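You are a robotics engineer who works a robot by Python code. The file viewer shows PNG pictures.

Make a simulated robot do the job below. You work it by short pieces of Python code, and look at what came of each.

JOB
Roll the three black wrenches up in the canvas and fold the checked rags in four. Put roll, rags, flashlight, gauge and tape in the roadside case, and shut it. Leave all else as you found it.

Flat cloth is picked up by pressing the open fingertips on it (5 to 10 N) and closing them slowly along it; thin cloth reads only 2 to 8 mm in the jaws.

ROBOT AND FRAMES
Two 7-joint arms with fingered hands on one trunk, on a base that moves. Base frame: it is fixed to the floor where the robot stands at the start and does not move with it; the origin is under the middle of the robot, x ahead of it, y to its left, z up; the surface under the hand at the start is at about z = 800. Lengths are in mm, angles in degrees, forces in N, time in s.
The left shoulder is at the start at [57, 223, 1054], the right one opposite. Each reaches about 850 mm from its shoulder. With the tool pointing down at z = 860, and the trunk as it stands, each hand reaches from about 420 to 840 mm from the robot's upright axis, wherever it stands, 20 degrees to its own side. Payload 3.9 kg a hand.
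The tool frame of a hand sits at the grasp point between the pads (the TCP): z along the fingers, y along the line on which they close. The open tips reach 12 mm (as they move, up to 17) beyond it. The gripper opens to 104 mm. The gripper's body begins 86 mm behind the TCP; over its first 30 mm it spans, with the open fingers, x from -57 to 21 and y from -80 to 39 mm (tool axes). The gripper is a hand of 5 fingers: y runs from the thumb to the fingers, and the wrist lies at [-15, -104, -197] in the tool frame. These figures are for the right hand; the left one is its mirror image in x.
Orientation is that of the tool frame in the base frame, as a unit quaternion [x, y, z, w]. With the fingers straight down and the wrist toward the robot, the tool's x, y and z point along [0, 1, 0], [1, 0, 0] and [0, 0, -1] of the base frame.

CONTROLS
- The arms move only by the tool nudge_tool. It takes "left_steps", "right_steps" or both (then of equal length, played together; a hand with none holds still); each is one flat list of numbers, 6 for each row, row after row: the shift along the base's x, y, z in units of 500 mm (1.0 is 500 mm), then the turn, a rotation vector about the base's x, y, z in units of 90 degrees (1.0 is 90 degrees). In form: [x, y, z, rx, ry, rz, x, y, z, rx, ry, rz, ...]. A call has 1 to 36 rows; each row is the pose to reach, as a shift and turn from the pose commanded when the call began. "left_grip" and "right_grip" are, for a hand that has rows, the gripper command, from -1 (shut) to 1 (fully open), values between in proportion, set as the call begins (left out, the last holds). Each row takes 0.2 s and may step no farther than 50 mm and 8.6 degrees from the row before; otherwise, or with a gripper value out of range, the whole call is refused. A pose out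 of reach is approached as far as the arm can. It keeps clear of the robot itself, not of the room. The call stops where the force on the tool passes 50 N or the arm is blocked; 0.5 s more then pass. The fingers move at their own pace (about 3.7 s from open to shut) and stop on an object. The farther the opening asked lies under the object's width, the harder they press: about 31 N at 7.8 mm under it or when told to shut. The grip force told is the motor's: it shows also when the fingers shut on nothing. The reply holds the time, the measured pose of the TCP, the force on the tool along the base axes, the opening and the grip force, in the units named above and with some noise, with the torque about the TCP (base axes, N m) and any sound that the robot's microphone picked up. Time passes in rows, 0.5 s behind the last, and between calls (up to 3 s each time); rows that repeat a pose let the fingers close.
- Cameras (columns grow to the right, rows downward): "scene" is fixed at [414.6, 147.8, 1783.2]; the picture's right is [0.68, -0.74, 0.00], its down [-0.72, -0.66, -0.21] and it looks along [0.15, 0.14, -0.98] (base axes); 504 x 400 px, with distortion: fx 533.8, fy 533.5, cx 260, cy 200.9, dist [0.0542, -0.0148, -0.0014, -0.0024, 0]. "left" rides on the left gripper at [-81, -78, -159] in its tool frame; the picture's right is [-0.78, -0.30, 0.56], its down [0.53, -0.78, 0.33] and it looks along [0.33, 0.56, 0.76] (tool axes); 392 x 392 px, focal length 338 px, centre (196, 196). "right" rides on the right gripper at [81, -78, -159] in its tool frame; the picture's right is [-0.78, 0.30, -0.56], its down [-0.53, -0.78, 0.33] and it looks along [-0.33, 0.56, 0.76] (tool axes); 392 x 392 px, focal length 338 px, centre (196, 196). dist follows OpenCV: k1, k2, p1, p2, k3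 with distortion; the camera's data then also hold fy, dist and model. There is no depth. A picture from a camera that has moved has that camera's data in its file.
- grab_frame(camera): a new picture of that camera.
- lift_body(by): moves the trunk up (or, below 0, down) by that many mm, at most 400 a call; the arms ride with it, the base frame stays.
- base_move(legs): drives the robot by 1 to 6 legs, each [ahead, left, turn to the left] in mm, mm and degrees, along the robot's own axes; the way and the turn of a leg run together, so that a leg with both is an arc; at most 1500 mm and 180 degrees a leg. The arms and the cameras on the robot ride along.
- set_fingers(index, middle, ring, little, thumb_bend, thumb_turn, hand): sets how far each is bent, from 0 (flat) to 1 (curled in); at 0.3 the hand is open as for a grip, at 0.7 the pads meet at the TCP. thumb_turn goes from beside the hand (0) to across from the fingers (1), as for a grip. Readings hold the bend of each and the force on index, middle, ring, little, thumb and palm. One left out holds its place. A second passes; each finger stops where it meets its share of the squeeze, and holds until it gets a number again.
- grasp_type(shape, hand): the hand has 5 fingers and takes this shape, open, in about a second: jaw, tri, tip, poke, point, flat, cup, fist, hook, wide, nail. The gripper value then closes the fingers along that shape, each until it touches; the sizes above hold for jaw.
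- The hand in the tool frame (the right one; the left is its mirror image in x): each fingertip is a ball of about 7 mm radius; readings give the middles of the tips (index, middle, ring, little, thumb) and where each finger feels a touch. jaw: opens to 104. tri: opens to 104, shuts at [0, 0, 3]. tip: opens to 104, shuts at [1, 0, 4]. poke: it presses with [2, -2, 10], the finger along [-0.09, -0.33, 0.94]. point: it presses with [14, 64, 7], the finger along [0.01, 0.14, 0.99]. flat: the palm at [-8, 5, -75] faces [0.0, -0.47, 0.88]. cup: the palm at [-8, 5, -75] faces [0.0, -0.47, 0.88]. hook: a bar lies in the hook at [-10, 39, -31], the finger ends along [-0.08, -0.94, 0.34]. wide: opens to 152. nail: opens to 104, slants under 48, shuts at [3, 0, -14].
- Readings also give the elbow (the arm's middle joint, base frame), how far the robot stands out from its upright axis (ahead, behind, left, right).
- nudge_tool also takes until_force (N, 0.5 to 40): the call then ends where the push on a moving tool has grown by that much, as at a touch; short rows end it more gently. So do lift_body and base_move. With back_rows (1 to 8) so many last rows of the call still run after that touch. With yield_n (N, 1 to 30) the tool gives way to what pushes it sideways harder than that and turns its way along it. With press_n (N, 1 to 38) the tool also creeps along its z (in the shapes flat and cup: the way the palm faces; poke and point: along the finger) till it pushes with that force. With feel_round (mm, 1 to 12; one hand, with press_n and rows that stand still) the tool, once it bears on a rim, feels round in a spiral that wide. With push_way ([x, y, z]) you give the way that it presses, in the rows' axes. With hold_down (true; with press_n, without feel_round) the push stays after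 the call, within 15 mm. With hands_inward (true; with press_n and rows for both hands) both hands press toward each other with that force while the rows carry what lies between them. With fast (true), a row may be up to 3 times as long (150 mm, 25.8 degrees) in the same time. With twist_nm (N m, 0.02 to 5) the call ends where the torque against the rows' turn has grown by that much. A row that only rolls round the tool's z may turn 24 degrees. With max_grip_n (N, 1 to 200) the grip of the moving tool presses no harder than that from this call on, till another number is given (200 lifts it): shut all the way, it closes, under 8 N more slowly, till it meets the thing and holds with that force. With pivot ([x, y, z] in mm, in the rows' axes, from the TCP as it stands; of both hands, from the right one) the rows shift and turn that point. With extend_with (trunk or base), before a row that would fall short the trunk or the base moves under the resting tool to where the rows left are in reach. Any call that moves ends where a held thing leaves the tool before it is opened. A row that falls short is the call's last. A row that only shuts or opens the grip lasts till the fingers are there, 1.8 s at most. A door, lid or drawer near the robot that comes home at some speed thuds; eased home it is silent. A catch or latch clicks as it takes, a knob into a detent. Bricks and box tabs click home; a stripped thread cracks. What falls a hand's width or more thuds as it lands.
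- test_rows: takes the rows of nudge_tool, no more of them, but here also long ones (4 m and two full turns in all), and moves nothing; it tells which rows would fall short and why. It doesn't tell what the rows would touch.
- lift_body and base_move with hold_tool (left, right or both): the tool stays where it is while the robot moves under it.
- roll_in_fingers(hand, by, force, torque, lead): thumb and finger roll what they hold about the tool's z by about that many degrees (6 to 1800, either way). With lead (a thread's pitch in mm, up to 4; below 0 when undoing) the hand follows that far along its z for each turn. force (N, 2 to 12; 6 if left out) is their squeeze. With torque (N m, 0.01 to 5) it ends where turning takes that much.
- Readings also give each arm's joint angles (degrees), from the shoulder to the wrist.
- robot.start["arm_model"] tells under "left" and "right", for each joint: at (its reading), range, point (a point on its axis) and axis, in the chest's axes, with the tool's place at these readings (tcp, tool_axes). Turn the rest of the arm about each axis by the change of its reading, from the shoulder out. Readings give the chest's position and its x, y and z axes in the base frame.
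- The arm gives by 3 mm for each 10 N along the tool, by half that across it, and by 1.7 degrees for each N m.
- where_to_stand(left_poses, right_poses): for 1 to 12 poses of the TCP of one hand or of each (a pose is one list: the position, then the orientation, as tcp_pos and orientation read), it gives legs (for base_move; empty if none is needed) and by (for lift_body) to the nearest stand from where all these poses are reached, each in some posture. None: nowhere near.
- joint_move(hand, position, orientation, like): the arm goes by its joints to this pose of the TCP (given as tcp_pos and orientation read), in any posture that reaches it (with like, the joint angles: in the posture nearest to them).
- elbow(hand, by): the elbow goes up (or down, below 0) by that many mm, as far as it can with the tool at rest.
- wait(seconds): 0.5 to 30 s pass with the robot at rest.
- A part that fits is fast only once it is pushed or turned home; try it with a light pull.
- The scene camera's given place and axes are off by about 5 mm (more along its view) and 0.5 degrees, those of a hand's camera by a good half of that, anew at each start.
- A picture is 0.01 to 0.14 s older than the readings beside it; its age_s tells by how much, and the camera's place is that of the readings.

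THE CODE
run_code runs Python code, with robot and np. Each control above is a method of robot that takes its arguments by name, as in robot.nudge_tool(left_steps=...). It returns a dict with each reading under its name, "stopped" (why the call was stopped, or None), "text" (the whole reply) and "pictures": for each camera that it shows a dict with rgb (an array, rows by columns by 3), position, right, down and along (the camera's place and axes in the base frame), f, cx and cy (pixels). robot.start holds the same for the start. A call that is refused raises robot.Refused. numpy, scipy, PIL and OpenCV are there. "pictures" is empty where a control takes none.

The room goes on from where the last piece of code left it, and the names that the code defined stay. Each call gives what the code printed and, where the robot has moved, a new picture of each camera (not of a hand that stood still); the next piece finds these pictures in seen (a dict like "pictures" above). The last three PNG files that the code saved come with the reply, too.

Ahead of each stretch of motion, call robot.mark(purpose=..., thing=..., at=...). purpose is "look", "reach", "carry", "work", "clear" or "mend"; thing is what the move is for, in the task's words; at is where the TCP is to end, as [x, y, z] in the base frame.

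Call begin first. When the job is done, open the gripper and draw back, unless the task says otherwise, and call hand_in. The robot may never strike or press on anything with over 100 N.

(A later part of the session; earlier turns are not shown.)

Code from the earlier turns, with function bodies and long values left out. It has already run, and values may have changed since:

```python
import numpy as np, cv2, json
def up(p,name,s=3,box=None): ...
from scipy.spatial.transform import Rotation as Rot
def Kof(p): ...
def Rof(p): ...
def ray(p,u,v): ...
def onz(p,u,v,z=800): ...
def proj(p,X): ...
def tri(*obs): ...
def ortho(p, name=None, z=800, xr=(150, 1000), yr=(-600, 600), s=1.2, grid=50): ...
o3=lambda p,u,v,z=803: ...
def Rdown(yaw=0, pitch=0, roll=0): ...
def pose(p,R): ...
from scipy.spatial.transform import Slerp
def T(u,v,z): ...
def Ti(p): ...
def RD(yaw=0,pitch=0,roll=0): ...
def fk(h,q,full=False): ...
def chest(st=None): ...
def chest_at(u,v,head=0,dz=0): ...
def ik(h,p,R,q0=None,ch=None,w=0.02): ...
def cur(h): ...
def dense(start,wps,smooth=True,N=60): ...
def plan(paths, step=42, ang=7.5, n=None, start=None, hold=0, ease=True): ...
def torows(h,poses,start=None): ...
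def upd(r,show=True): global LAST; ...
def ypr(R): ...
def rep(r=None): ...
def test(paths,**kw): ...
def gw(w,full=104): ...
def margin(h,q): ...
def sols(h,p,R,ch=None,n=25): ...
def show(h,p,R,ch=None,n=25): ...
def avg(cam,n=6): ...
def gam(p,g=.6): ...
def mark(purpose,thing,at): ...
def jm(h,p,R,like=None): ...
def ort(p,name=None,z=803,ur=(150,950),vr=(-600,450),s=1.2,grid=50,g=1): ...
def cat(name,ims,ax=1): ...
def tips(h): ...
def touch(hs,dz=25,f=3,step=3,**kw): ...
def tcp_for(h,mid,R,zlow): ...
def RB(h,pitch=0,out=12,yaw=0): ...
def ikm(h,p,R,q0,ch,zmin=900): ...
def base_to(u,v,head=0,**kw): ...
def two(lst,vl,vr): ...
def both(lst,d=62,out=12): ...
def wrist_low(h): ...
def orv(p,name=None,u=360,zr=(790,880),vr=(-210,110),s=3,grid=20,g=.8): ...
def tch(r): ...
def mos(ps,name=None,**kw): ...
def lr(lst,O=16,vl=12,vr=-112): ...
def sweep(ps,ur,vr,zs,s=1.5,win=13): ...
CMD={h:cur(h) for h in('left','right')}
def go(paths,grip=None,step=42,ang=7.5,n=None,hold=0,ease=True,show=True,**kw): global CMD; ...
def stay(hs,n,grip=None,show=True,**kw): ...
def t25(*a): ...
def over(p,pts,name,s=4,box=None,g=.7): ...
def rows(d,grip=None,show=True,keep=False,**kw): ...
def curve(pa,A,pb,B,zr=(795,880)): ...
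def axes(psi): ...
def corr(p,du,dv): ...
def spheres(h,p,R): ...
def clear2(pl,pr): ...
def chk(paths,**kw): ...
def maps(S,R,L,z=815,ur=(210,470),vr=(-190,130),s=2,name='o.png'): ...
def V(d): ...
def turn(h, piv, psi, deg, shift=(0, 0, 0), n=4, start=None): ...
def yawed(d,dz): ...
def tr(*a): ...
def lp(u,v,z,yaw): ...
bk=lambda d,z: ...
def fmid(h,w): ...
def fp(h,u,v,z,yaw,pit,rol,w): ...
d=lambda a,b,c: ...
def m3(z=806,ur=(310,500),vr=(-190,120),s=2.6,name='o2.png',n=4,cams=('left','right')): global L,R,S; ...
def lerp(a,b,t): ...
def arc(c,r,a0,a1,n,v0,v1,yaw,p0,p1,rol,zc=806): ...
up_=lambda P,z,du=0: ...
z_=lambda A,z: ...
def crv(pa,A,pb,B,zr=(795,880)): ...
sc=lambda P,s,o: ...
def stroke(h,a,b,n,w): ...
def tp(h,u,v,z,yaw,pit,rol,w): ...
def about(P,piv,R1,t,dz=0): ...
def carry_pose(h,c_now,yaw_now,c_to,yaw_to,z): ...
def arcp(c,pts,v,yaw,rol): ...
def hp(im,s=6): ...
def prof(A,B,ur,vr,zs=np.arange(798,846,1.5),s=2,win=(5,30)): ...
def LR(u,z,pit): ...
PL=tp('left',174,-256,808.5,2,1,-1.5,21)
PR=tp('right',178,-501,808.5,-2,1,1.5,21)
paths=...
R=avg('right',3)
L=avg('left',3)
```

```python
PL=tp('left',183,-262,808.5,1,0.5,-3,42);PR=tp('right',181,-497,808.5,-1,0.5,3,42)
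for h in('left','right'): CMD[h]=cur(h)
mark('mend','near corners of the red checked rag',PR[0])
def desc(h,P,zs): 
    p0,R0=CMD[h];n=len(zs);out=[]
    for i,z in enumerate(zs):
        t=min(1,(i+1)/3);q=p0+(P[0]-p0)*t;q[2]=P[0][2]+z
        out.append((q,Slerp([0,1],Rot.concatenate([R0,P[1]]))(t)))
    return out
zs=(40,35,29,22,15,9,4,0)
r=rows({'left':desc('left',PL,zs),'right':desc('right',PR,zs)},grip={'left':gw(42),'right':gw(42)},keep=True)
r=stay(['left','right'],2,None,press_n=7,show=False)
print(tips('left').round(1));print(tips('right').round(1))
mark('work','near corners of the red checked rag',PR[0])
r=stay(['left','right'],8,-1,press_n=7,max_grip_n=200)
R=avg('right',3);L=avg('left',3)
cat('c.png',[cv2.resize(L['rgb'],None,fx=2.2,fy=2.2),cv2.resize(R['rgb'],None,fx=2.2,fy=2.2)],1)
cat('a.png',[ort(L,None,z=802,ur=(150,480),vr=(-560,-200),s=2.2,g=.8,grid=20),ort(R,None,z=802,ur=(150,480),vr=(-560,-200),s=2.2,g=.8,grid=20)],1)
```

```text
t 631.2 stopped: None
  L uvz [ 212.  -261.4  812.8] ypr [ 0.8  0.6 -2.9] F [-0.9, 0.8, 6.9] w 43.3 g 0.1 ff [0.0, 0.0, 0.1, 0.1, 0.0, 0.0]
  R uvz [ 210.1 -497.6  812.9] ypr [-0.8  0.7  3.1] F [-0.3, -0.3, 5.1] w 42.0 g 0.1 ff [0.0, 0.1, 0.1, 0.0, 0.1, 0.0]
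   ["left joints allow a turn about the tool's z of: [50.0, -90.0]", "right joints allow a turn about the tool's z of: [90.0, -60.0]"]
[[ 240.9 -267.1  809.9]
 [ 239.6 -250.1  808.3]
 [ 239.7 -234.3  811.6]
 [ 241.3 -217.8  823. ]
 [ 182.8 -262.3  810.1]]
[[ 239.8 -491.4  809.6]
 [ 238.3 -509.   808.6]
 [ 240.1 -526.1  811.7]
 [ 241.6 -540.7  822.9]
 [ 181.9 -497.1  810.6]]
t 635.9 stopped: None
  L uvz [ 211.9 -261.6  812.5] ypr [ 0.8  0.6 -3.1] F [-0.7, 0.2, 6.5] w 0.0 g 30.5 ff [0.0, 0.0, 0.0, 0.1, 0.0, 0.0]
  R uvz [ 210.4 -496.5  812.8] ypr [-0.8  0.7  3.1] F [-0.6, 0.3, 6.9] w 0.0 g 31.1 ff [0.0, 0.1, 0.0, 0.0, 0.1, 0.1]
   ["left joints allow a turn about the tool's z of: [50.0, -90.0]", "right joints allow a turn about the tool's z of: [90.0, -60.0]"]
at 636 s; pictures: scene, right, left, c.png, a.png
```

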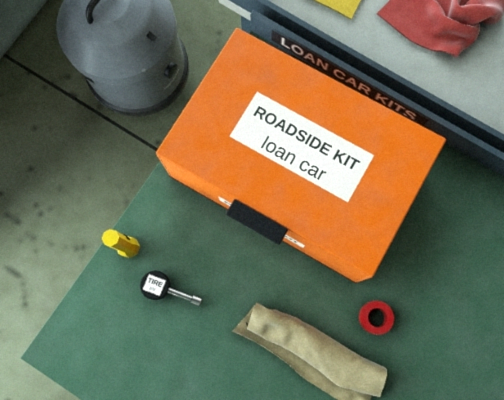

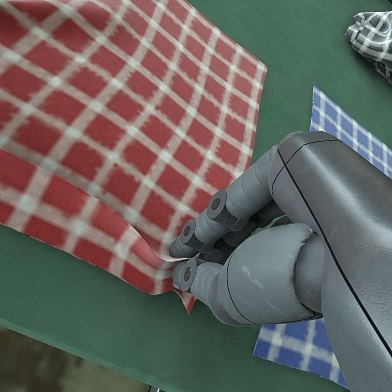

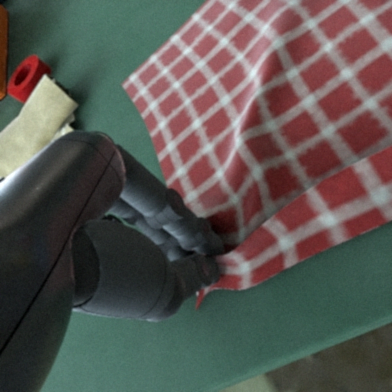

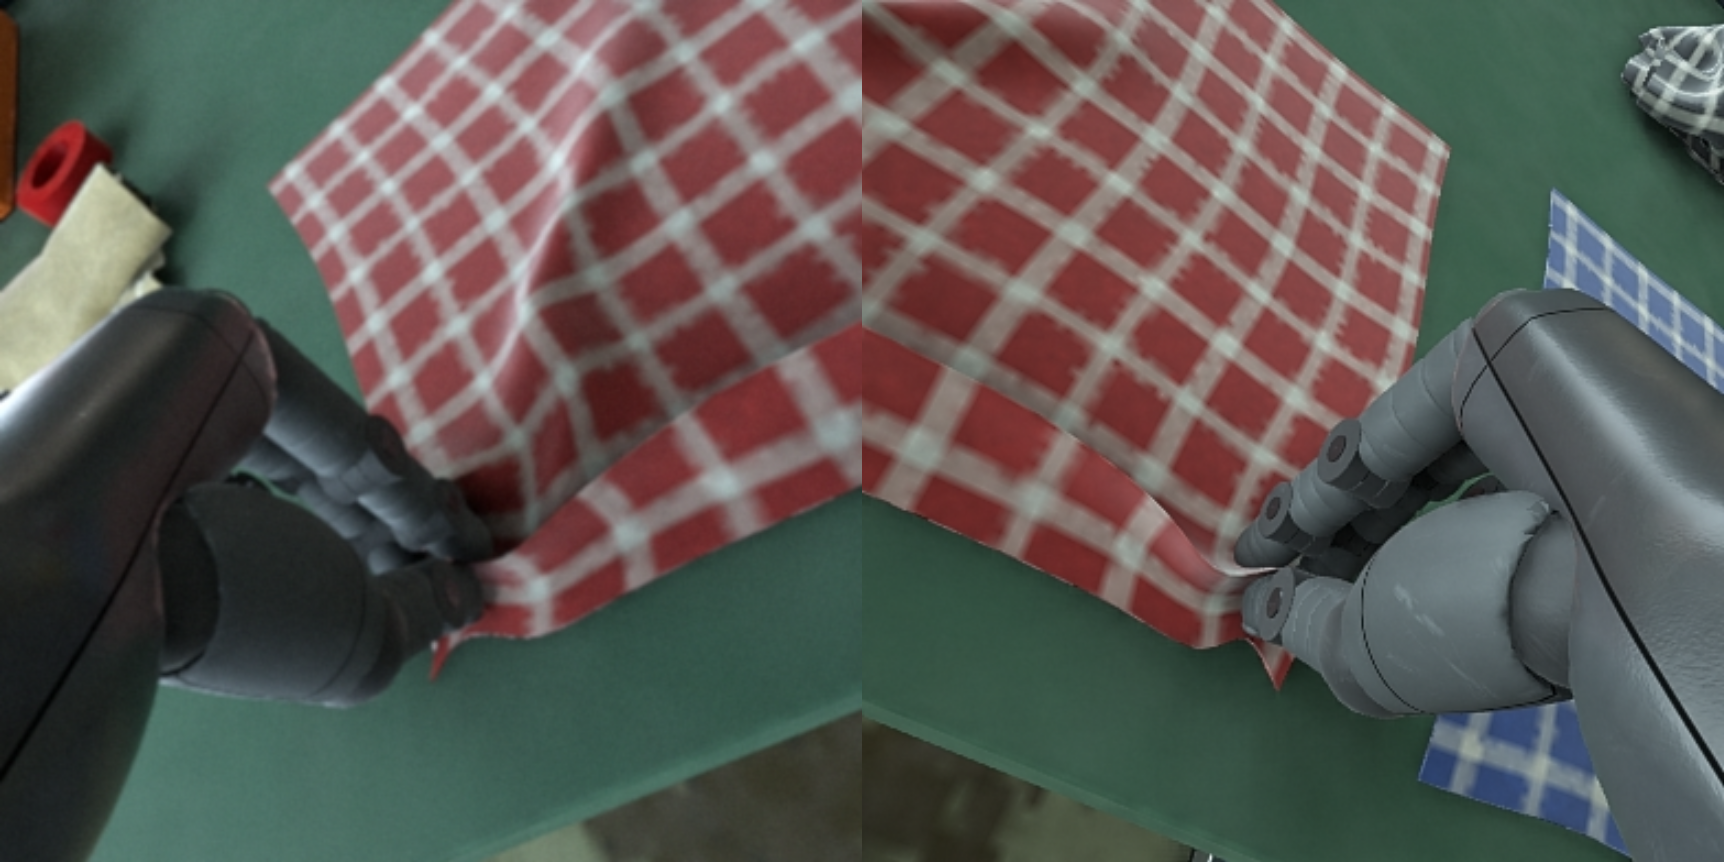

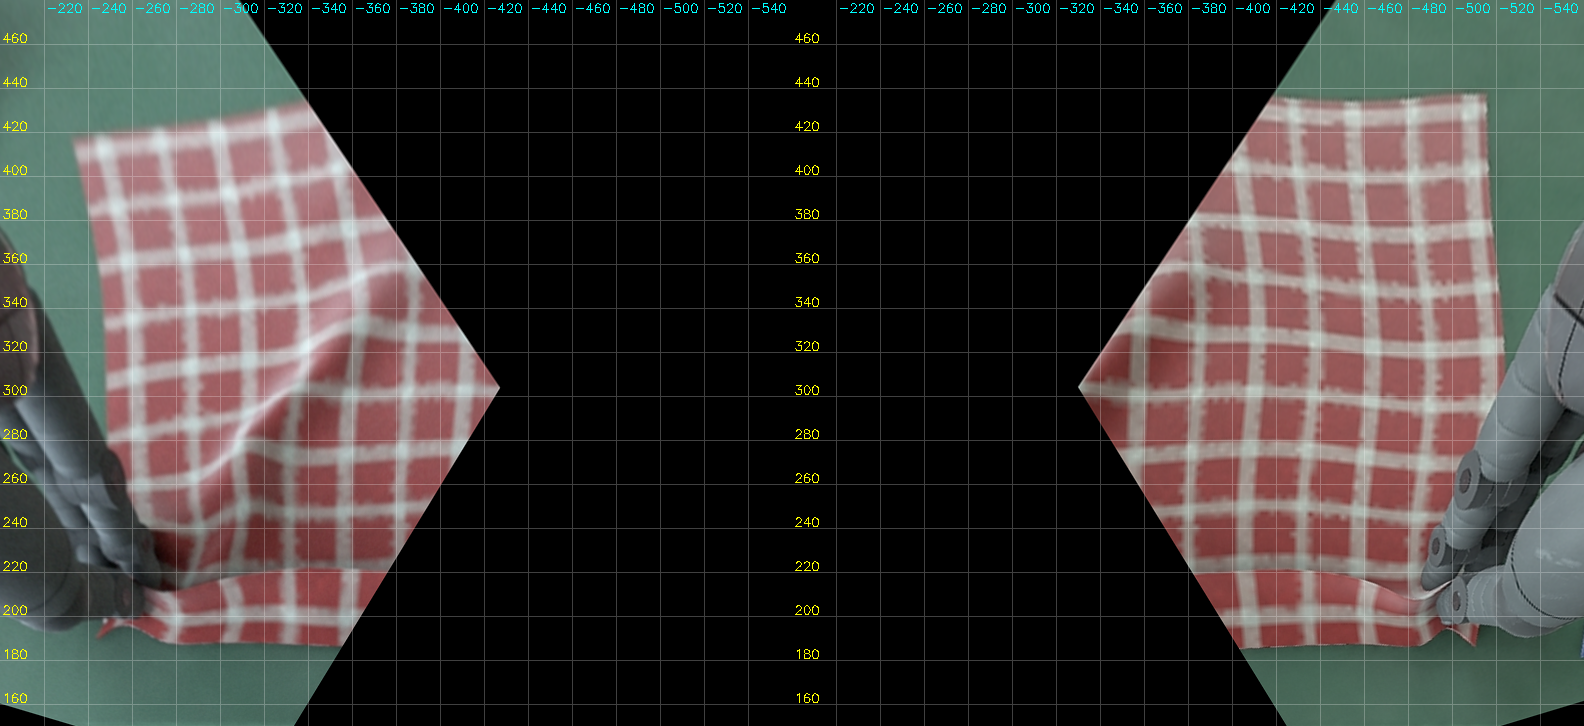

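```python
for h in('left','right'): CMD[h]=cur(h)
pl,Rl=CMD['left'];pr,Rr=CMD['right']
mark('mend','middle line of the red checked rag',T(294,-503,830))
seq=((-2,1),(-6,1.5),(-10,2),(-13,3),(-14,8),(-10,24))
r=rows({'left':[(pl+d(a,0,z),Rl) for a,z in seq],'right':[(pr+d(a,0,z),Rr) for a,z in seq]},grip={'left':gw(44),'right':gw(44)},keep=True,show=False)
paths={'left':[(T(240,-264,846),RD(2,.5,-3)),(T(280,-268,838),RD(3,.5,-3))],'right':[(T(250,-500,846),RD(1,.5,3)),(T(294,-503,838),RD(3,.5,3))]}
r=go(paths,step=26)
R=avg('right',3);L=avg('left',3)
cat('c.png',[cv2.resize(L['rgb'],None,fx=2.2,fy=2.2),cv2.resize(R['rgb'],None,fx=2.2,fy=2.2)],1)
cat('a.png',[ort(L,None,z=802,ur=(200,480),vr=(-560,-200),s=2.4,g=.8,grid=20),ort(R,None,z=802,ur=(200,480),vr=(-560,-200),s=2.4,g=.8,grid=20)],1)
```

```text
t 639.2 stopped: None
  L uvz [ 280.7 -268.3  837.9] ypr [ 2.8  0.2 -3.2] F [-0.9, 0.2, 0.3] w 42.8 g 0.1 ff [0.1, 0.1, 0.0, 0.0, 0.0, 0.0]
  R uvz [ 294.4 -502.9  837.9] ypr [3.  0.4 3.1] F [0.1, 0.0, 0.4] w 44.3 g 0.0 ff [0.0, 0.0, 0.0, 0.0, 0.0, 0.0]
   ["left joints allow a turn about the tool's z of: [230.0, -130.0]", "right joints allow a turn about the tool's z of: [120.0, -210.0]"]
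at 639 s; pictures: scene, right, left, c.png, a.png
```

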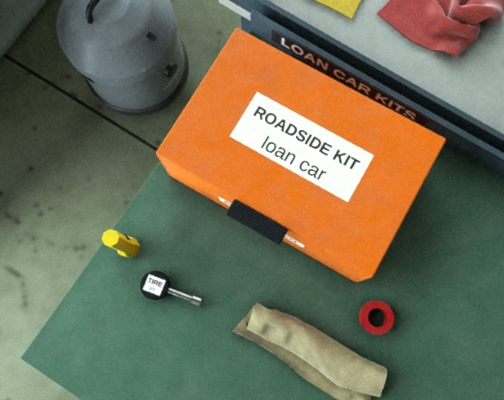

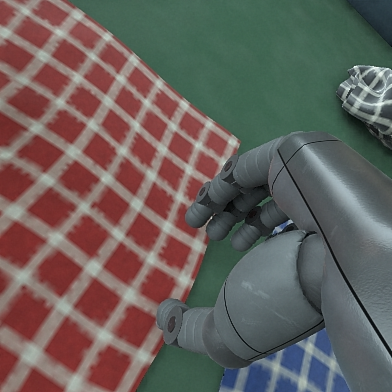

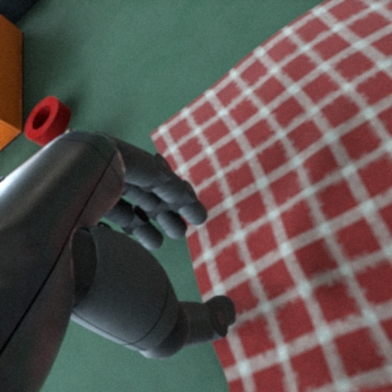

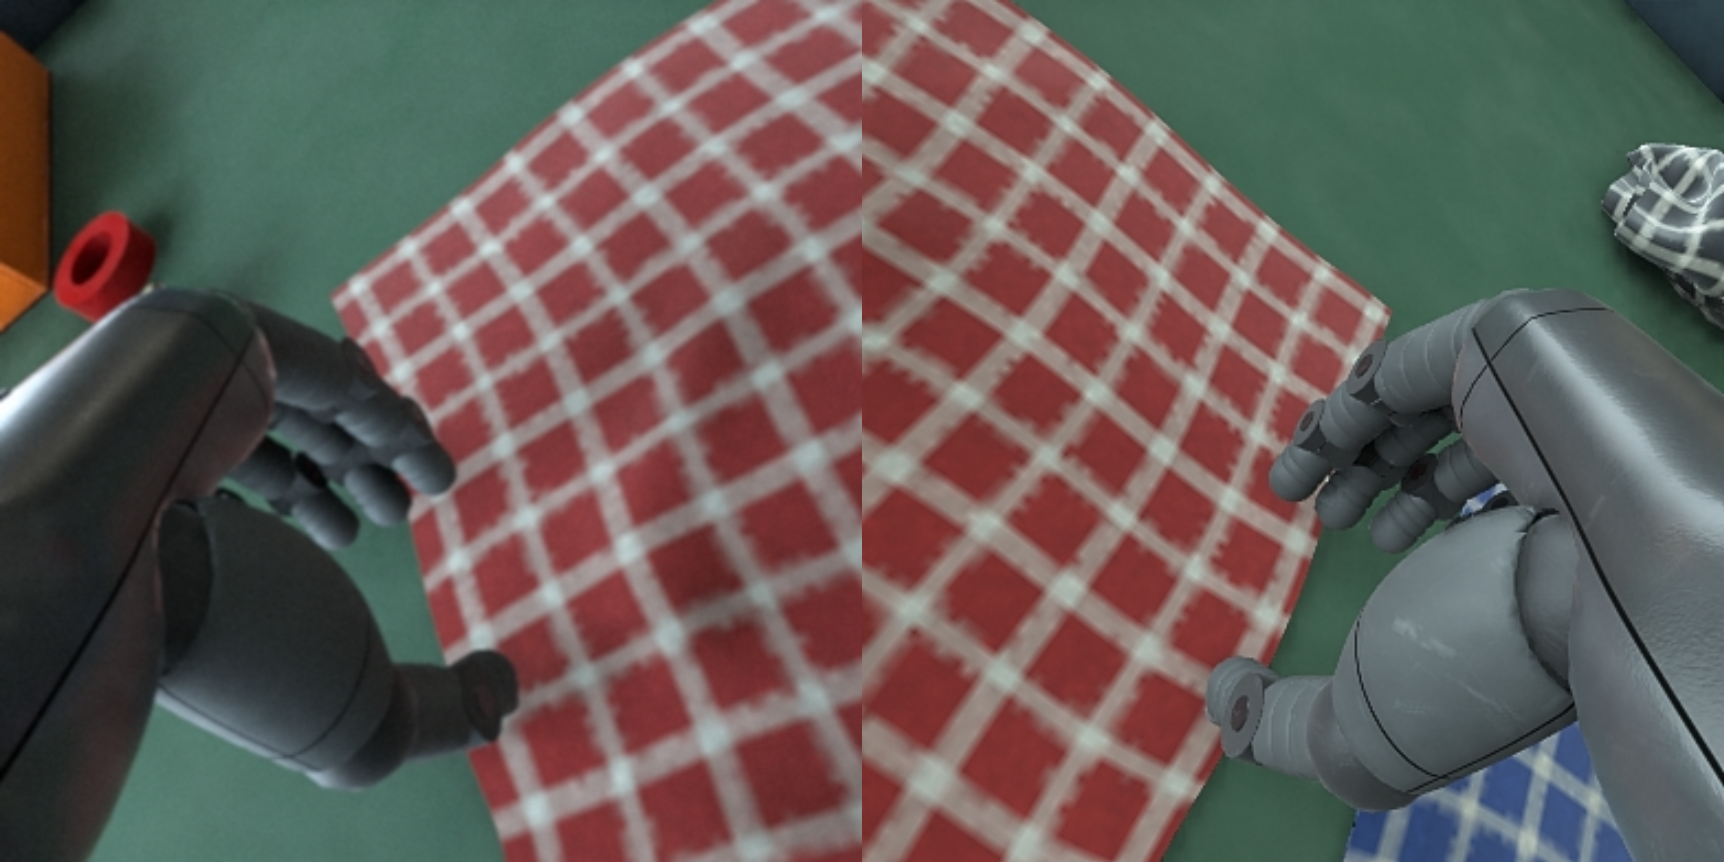

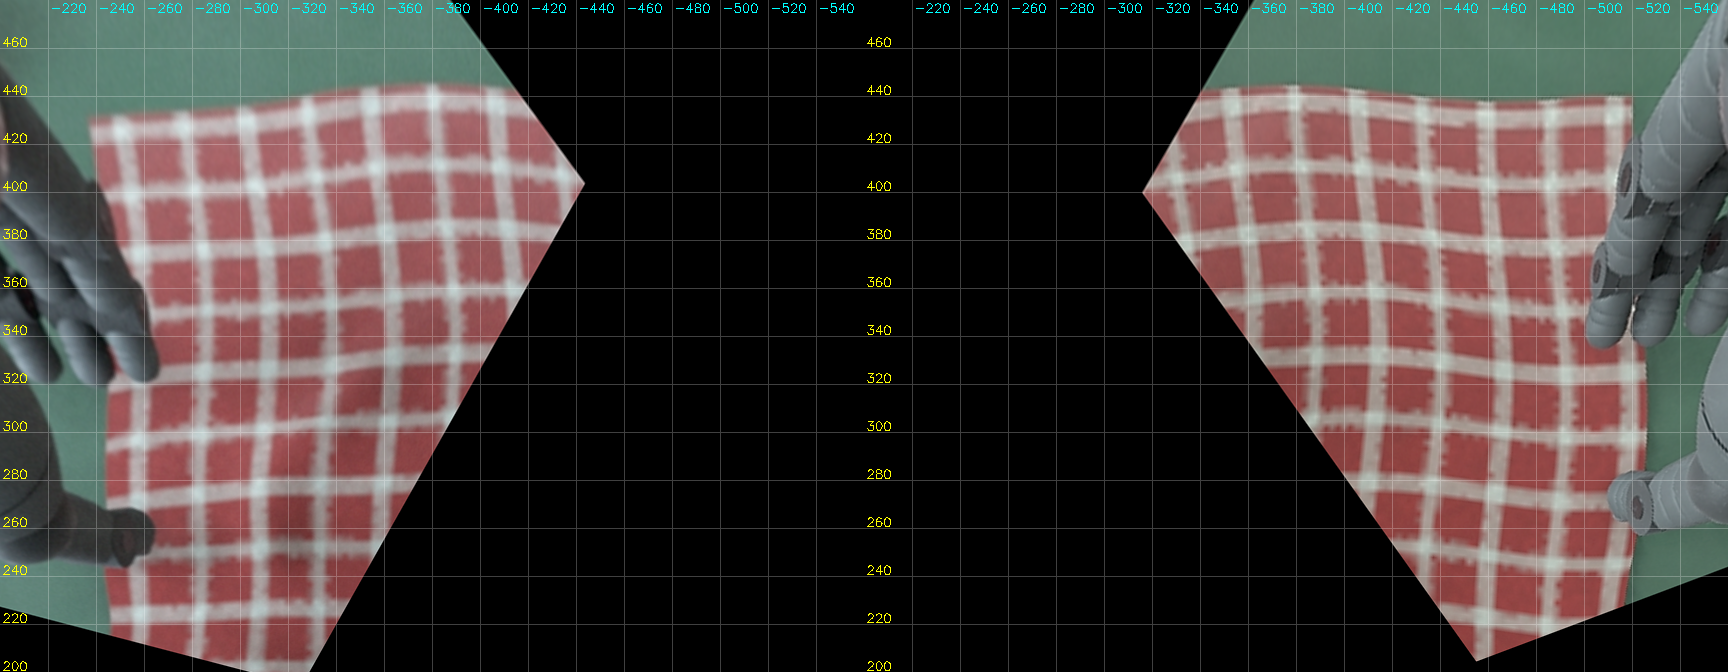

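```python
def pinch(P,press=7,n=8,step=16):
    hs=list(P)
    r=go({h:[P[h]] for h in hs},step=step,show=False)
    r=stay(hs,2,None,press_n=press,show=False)
    for h in hs: print(h,tips(h)[[0,1,4]].round(1).tolist())
    return stay(hs,n,-1,press_n=press,max_grip_n=200)
mark('reach','middle line of the red checked rag',T(294.5,-504,812))
r=pinch({'left':(T(295,-266,812.8),RD(1,.7,-3)),'right':(T(294.5,-504,812.8),RD(0,.7,3))})
for h in('left','right'): CMD[h]=cur(h)
mark('work','red checked rag, first fold',T(275,-502,945))
paths={'left':[(T(295,-267,835),RD(1,0,-3)),(T(290,-268,900),RD(1,-5,-3)),(T(272,-268,948),RD(0,-12,-3))],'right':[(T(294.5,-503,835),RD(0,0,3)),(T(290,-502,900),RD(0,-5,3)),(T(272,-502,948),RD(0,-12,3))]}
r=go(paths,step=24)
R=avg('right',3);L=avg('left',3)
cat('c.png',[cv2.resize(L['rgb'],None,fx=2.2,fy=2.2),cv2.resize(R['rgb'],None,fx=2.2,fy=2.2)],1)
```

```text
left [[323.4, -272.2, 810.1], [322.7, -253.4, 809.1], [264.7, -266.5, 809.4]]
right [[323.4, -496.6, 809.7], [322.5, -513.0, 809.1], [264.5, -502.9, 810.2]]
t 645.0 stopped: None
  L uvz [ 295.6 -266.4  813.3] ypr [ 1.4  1.1 -2.8] F [-0.5, 0.9, 6.0] w 0.0 g 31.3 ff [0.0, 0.0, 0.0, 0.1, 0.0, 0.0]
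  R uvz [ 294.9 -502.8  812.5] ypr [0.3 0.9 3.1] F [-1.5, -0.2, 6.8] w 0.0 g 31.0 ff [0.0, 0.1, 0.1, 0.0, 0.0, 0.1]
   ["left joints allow a turn about the tool's z of: [40.0, -110.0]", "right joints allow a turn about the tool's z of: [110.0, -220.0]"]
t 647.0 stopped: None
  L uvz [ 271.3 -267.9  945.4] ypr [ -0.3 -12.3  -3.1] F [-1.0, 0.1, -0.3] w 0.0 g 31.1 ff [0.0, 0.0, 0.0, 0.0, 0.1, 0.0]
  R uvz [ 271.  -502.4  944.1] ypr [ -0.1 -12.2   2.7] F [0.0, 0.2, -0.1] w 0.0 g 30.7 ff [0.0, 0.2, 0.0, 0.0, 0.0, 0.1]
   ["left joints allow a turn about the tool's z of: [150.0, -130.0]", "right joints allow a turn about the tool's z of: [130.0, -150.0]"]
at 649 s; pictures: scene, right, left, c.png
```

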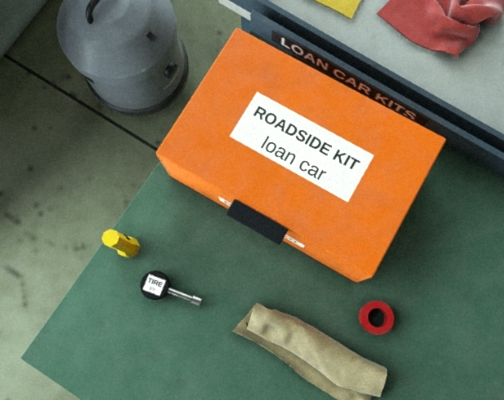

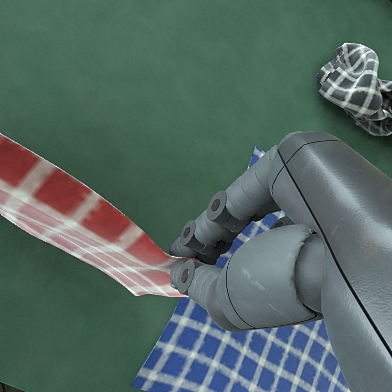

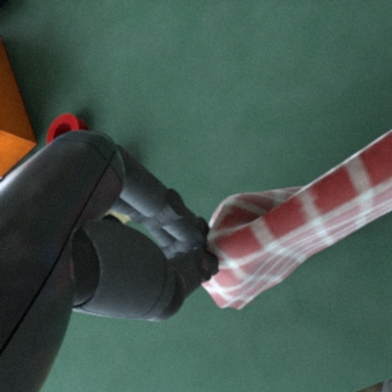

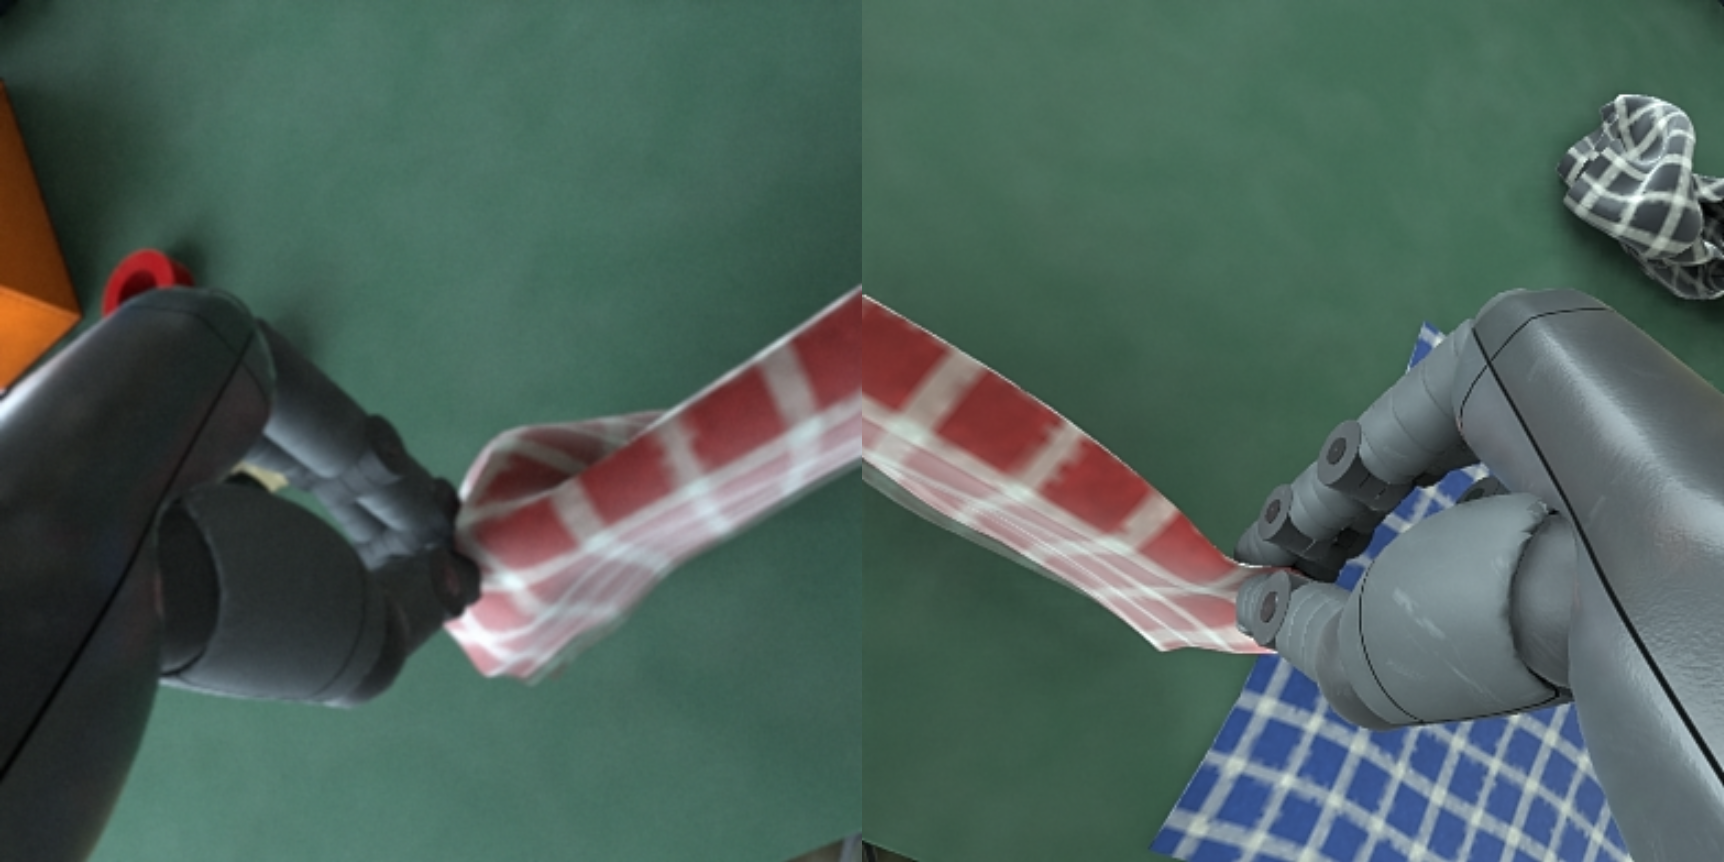

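```python
R=avg('right',3);L=avg('left',3)
cat('c.png',[cv2.resize(L['rgb'],None,fx=2.2,fy=2.2),cv2.resize(R['rgb'],None,fx=2.2,fy=2.2)],1)
cat('a.png',[ort(L,None,z=825,ur=(220,360),vr=(-560,-200),s=3,g=.8,grid=20),ort(R,None,z=825,ur=(220,360),vr=(-560,-200),s=3,g=.8,grid=20)],0)
up(gam(R,.7),'r.png',8,(300,25,392,150))
```

```text
at 649 s; pictures: c.png, a.png, r.png
```

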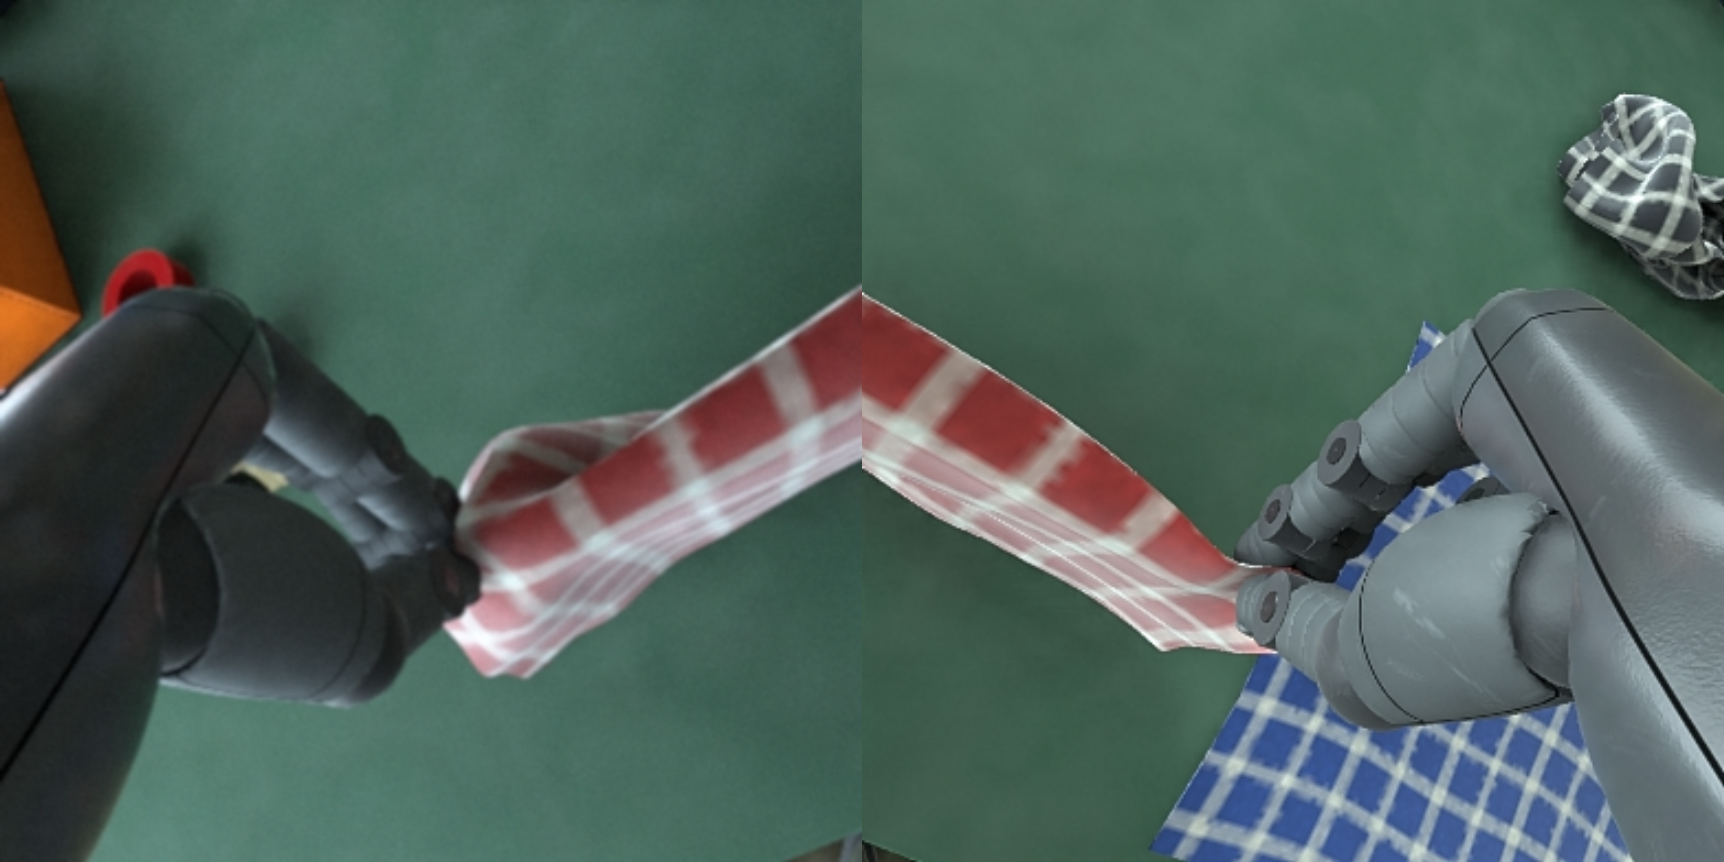

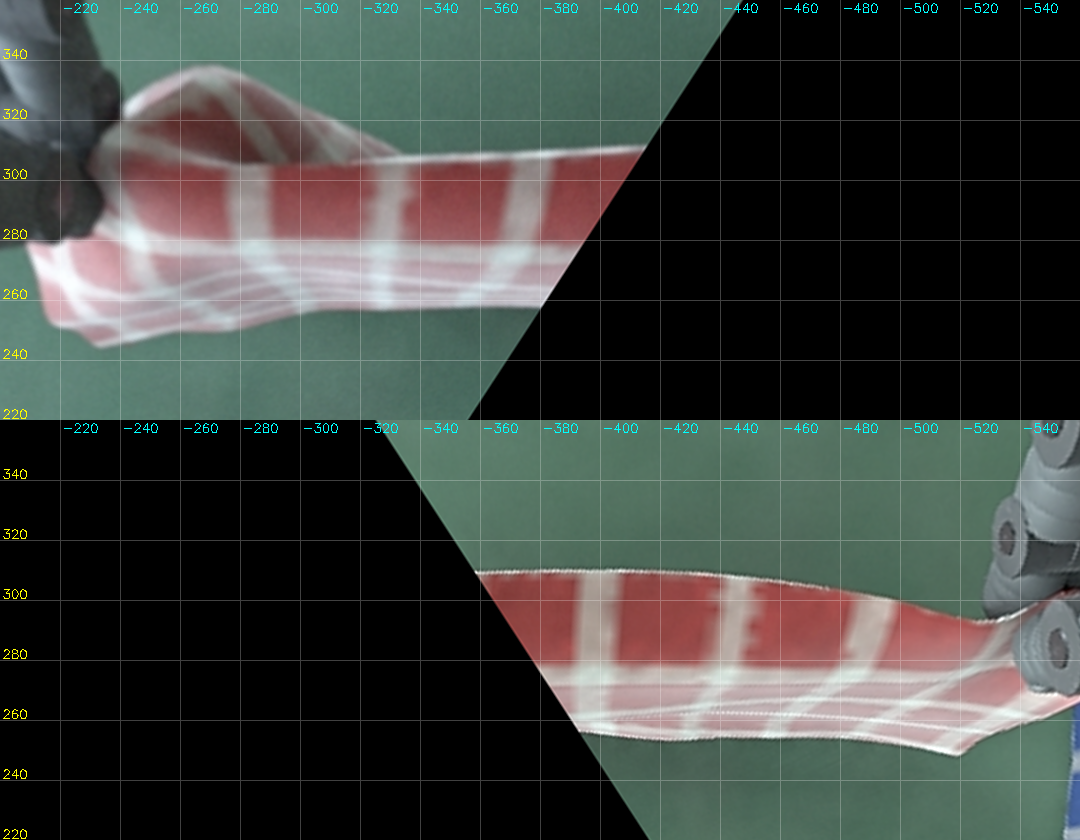

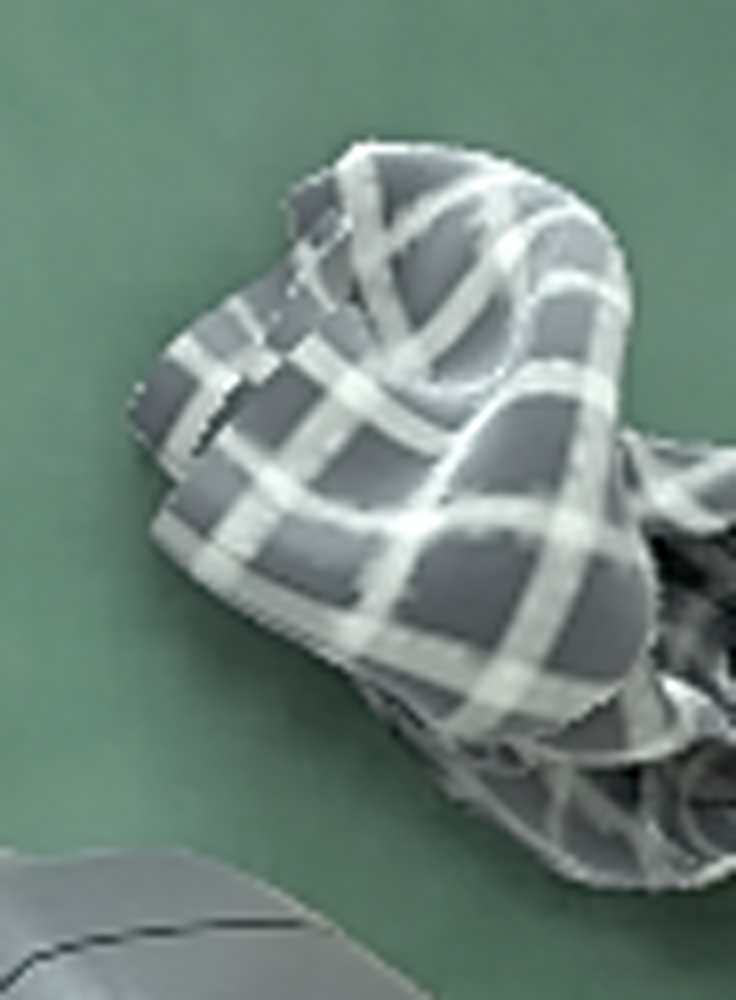

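```python
seq=[(280,941,-13),(298,928,-14),(321,909,-16),(346,888,-18),(371,867,-20),(395,848,-22),(415,833,-24),(430,823,-25),(438,819,-25)]
pp={'left':[(T(u,-267+min(i,2)*1.2,z),RD(0,p_,-3)) for i,(u,z,p_) in enumerate(seq)],'right':[(T(u,-502.5-min(i,2)*.7,z),RD(0,p_,3)) for i,(u,z,p_) in enumerate(seq)]}
for h in('left','right'): CMD[h]=cur(h)
print(robot.test_rows(**{h+'_steps':torows(h,pp[h],CMD[h]) for h in pp})['text'].split('\n')[0])
mark('work','red checked rag, first fold',pp['right'][-1][0])
r=rows(pp,keep=True)
R=avg('right',3);L=avg('left',3)
cat('c.png',[cv2.resize(L['rgb'],None,fx=2.2,fy=2.2),cv2.resize(R['rgb'],None,fx=2.2,fy=2.2)],1)
cat('a.png',[ort(L,None,z=805,ur=(280,500),vr=(-560,-200),s=2.4,g=.8,grid=20),ort(R,None,z=805,ur=(280,500),vr=(-560,-200),s=2.4,g=.8,grid=20)],0)
```

```text
every row is in reach
t 651.5 stopped: None
  L uvz [ 438.5 -265.1  818.5] ypr [  0.4 -25.2  -3. ] F [-0.4, -0.6, 0.3] w 0.0 g 31.0 ff [0.0, 0.1, 0.1, 0.0, 0.0, 0.0]
  R uvz [ 438.8 -503.2  818.7] ypr [  0.1 -25.    3.2] F [-0.4, 1.1, 0.4] w 0.0 g 31.2 ff [0.0, 0.0, 0.0, 0.0, 0.0, 0.0]
   ["left joints allow a turn about the tool's z of: [30.0, -30.0]", "right joints allow a turn about the tool's z of: [30.0, -30.0]"]
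at 651 s; pictures: scene, right, left, c.png, a.png
```

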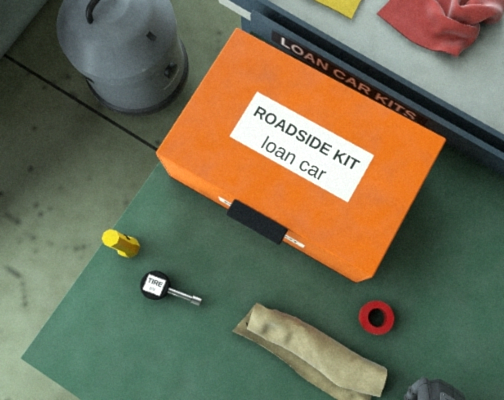

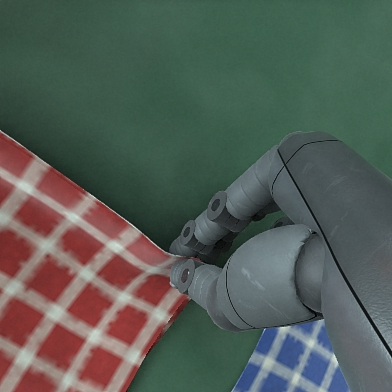

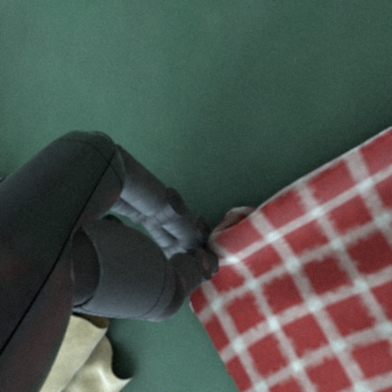

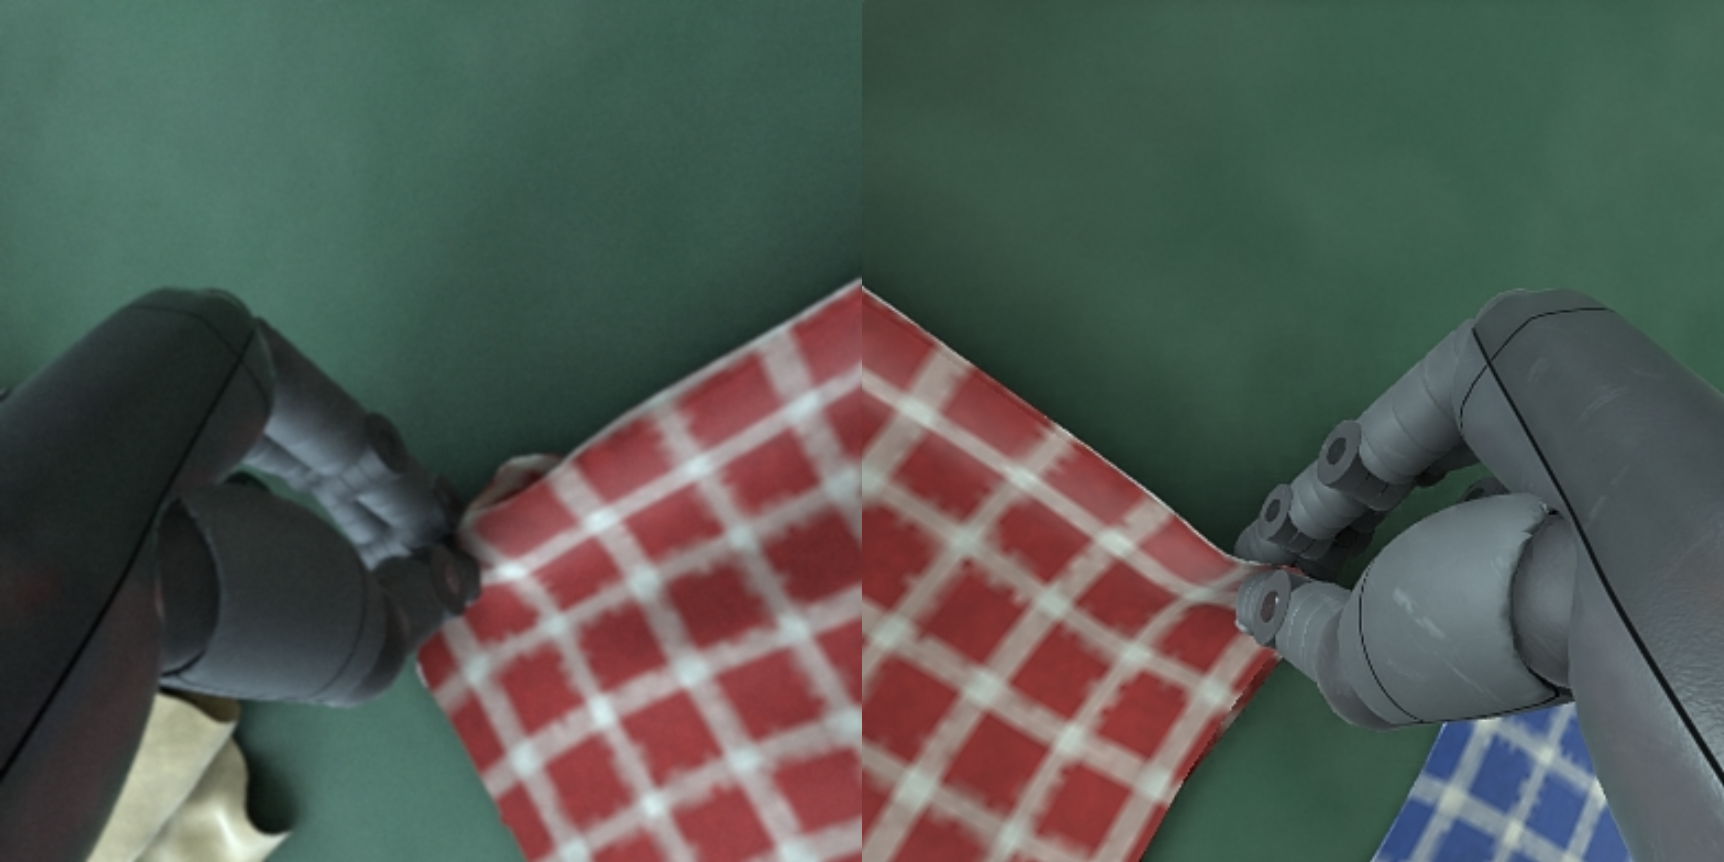

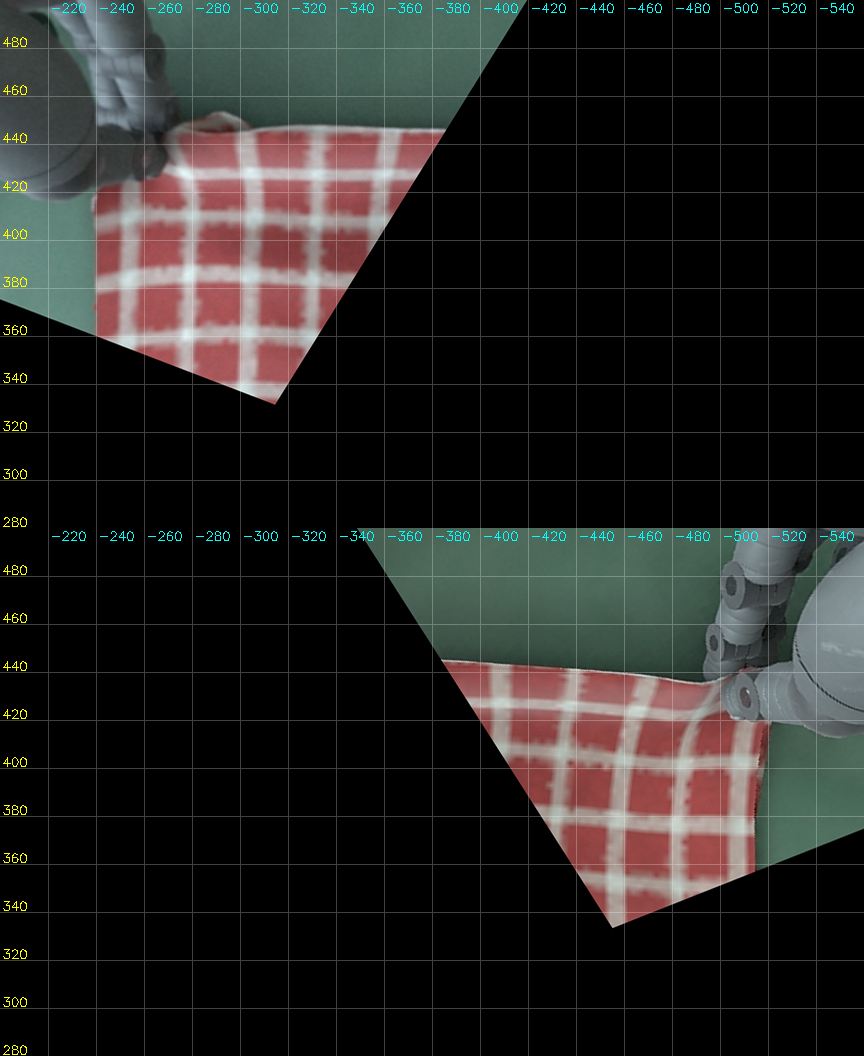

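```python
for h in('left','right'): CMD[h]=cur(h)
pl,Rl=CMD['left'];pr,Rr=CMD['right']
mark('clear','red checked rag',pr+d(28,0,25))
seq=((0,0),(4,1),(11,2),(19,4),(26,10),(28,24))
r=rows({'left':[(pl+d(a,0,z),Rl) for a,z in seq],'right':[(pr+d(a,0,z),Rr) for a,z in seq]},grip={'left':gw(44),'right':gw(44)},keep=True,show=False)
paths={'left':[(T(425,-262,880),RD(-20,-14,-2)),(T(360,-300,890),RD(-60,-4,0)),(T(345,-350,875),RD(-88,0,0))],
       'right':[(T(462,-505,880),RD(20,-14,2)),(T(455,-470,890),RD(60,-4,0)),(T(448,-410,875),RD(88,0,0))]}
chk(paths)
print(clear2((T(345,-380,813),RD(-90,1,0)),(T(447,-380,813),RD(90,1,0))))
mark('reach','middle of the folded red strip',T(448,-410,875))
r=go(paths)
R=avg('right',3);L=avg('left',3)
cat('c.png',[cv2.resize(L['rgb'],None,fx=2.2,fy=2.2),cv2.resize(R['rgb'],None,fx=2.2,fy=2.2)],1)
cat('a.png',[ort(L,None,z=805,ur=(290,500),vr=(-560,-200),s=2.8,g=.8,grid=20),ort(R,None,z=805,ur=(290,500),vr=(-560,-200),s=2.8,g=.8,grid=20)],0)
```

```text
cam/body clearance [(50, 200), (59, 197), (72, 191), (89, 181), (108, 168), (126, 151), (142, 134), (150, 116), (140, 99), (131, 81), (119, 62), (103, 47), (86, 39), (79, 39)]
14 rows: right hand would fall short: row 13, 14 (row 13: the arm is stretched; short by 9.0 mm and 4.0 degrees; the last pose is in reach with the trunk moved by -50.0 mm; with extend_with the robot looks for a place from which the rows are in reach)
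(42, 23)
t 657.3 stopped: None
  L uvz [ 343.2 -344.7  875.4] ypr [-85.6  -0.3   0.2] F [-1.1, 0.5, 0.0] w 44.9 g 0.2 ff [0.0, 0.0, 0.0, 0.0, 0.0, 0.0]
  R uvz [ 450.7 -425.1  879.2] ypr [81.8 -0.9  0.1] F [-0.3, 0.1, 0.5] w 44.7 g 0.0 ff [0.1, 0.0, 0.1, 0.0, 0.1, 0.0]
   ['right hand out of reach, approached as far as the arm can: row 13 (row 13: the arm is stretched; short by 9.0 mm and 4.0 degrees)', "left joints allow a turn about the tool's z of: [60.0, -200.0]", "right joints allow a turn about the tool's z of: [0.0, 0.0]"]
at 657 s; pictures: scene, right, left, c.png, a.png
```

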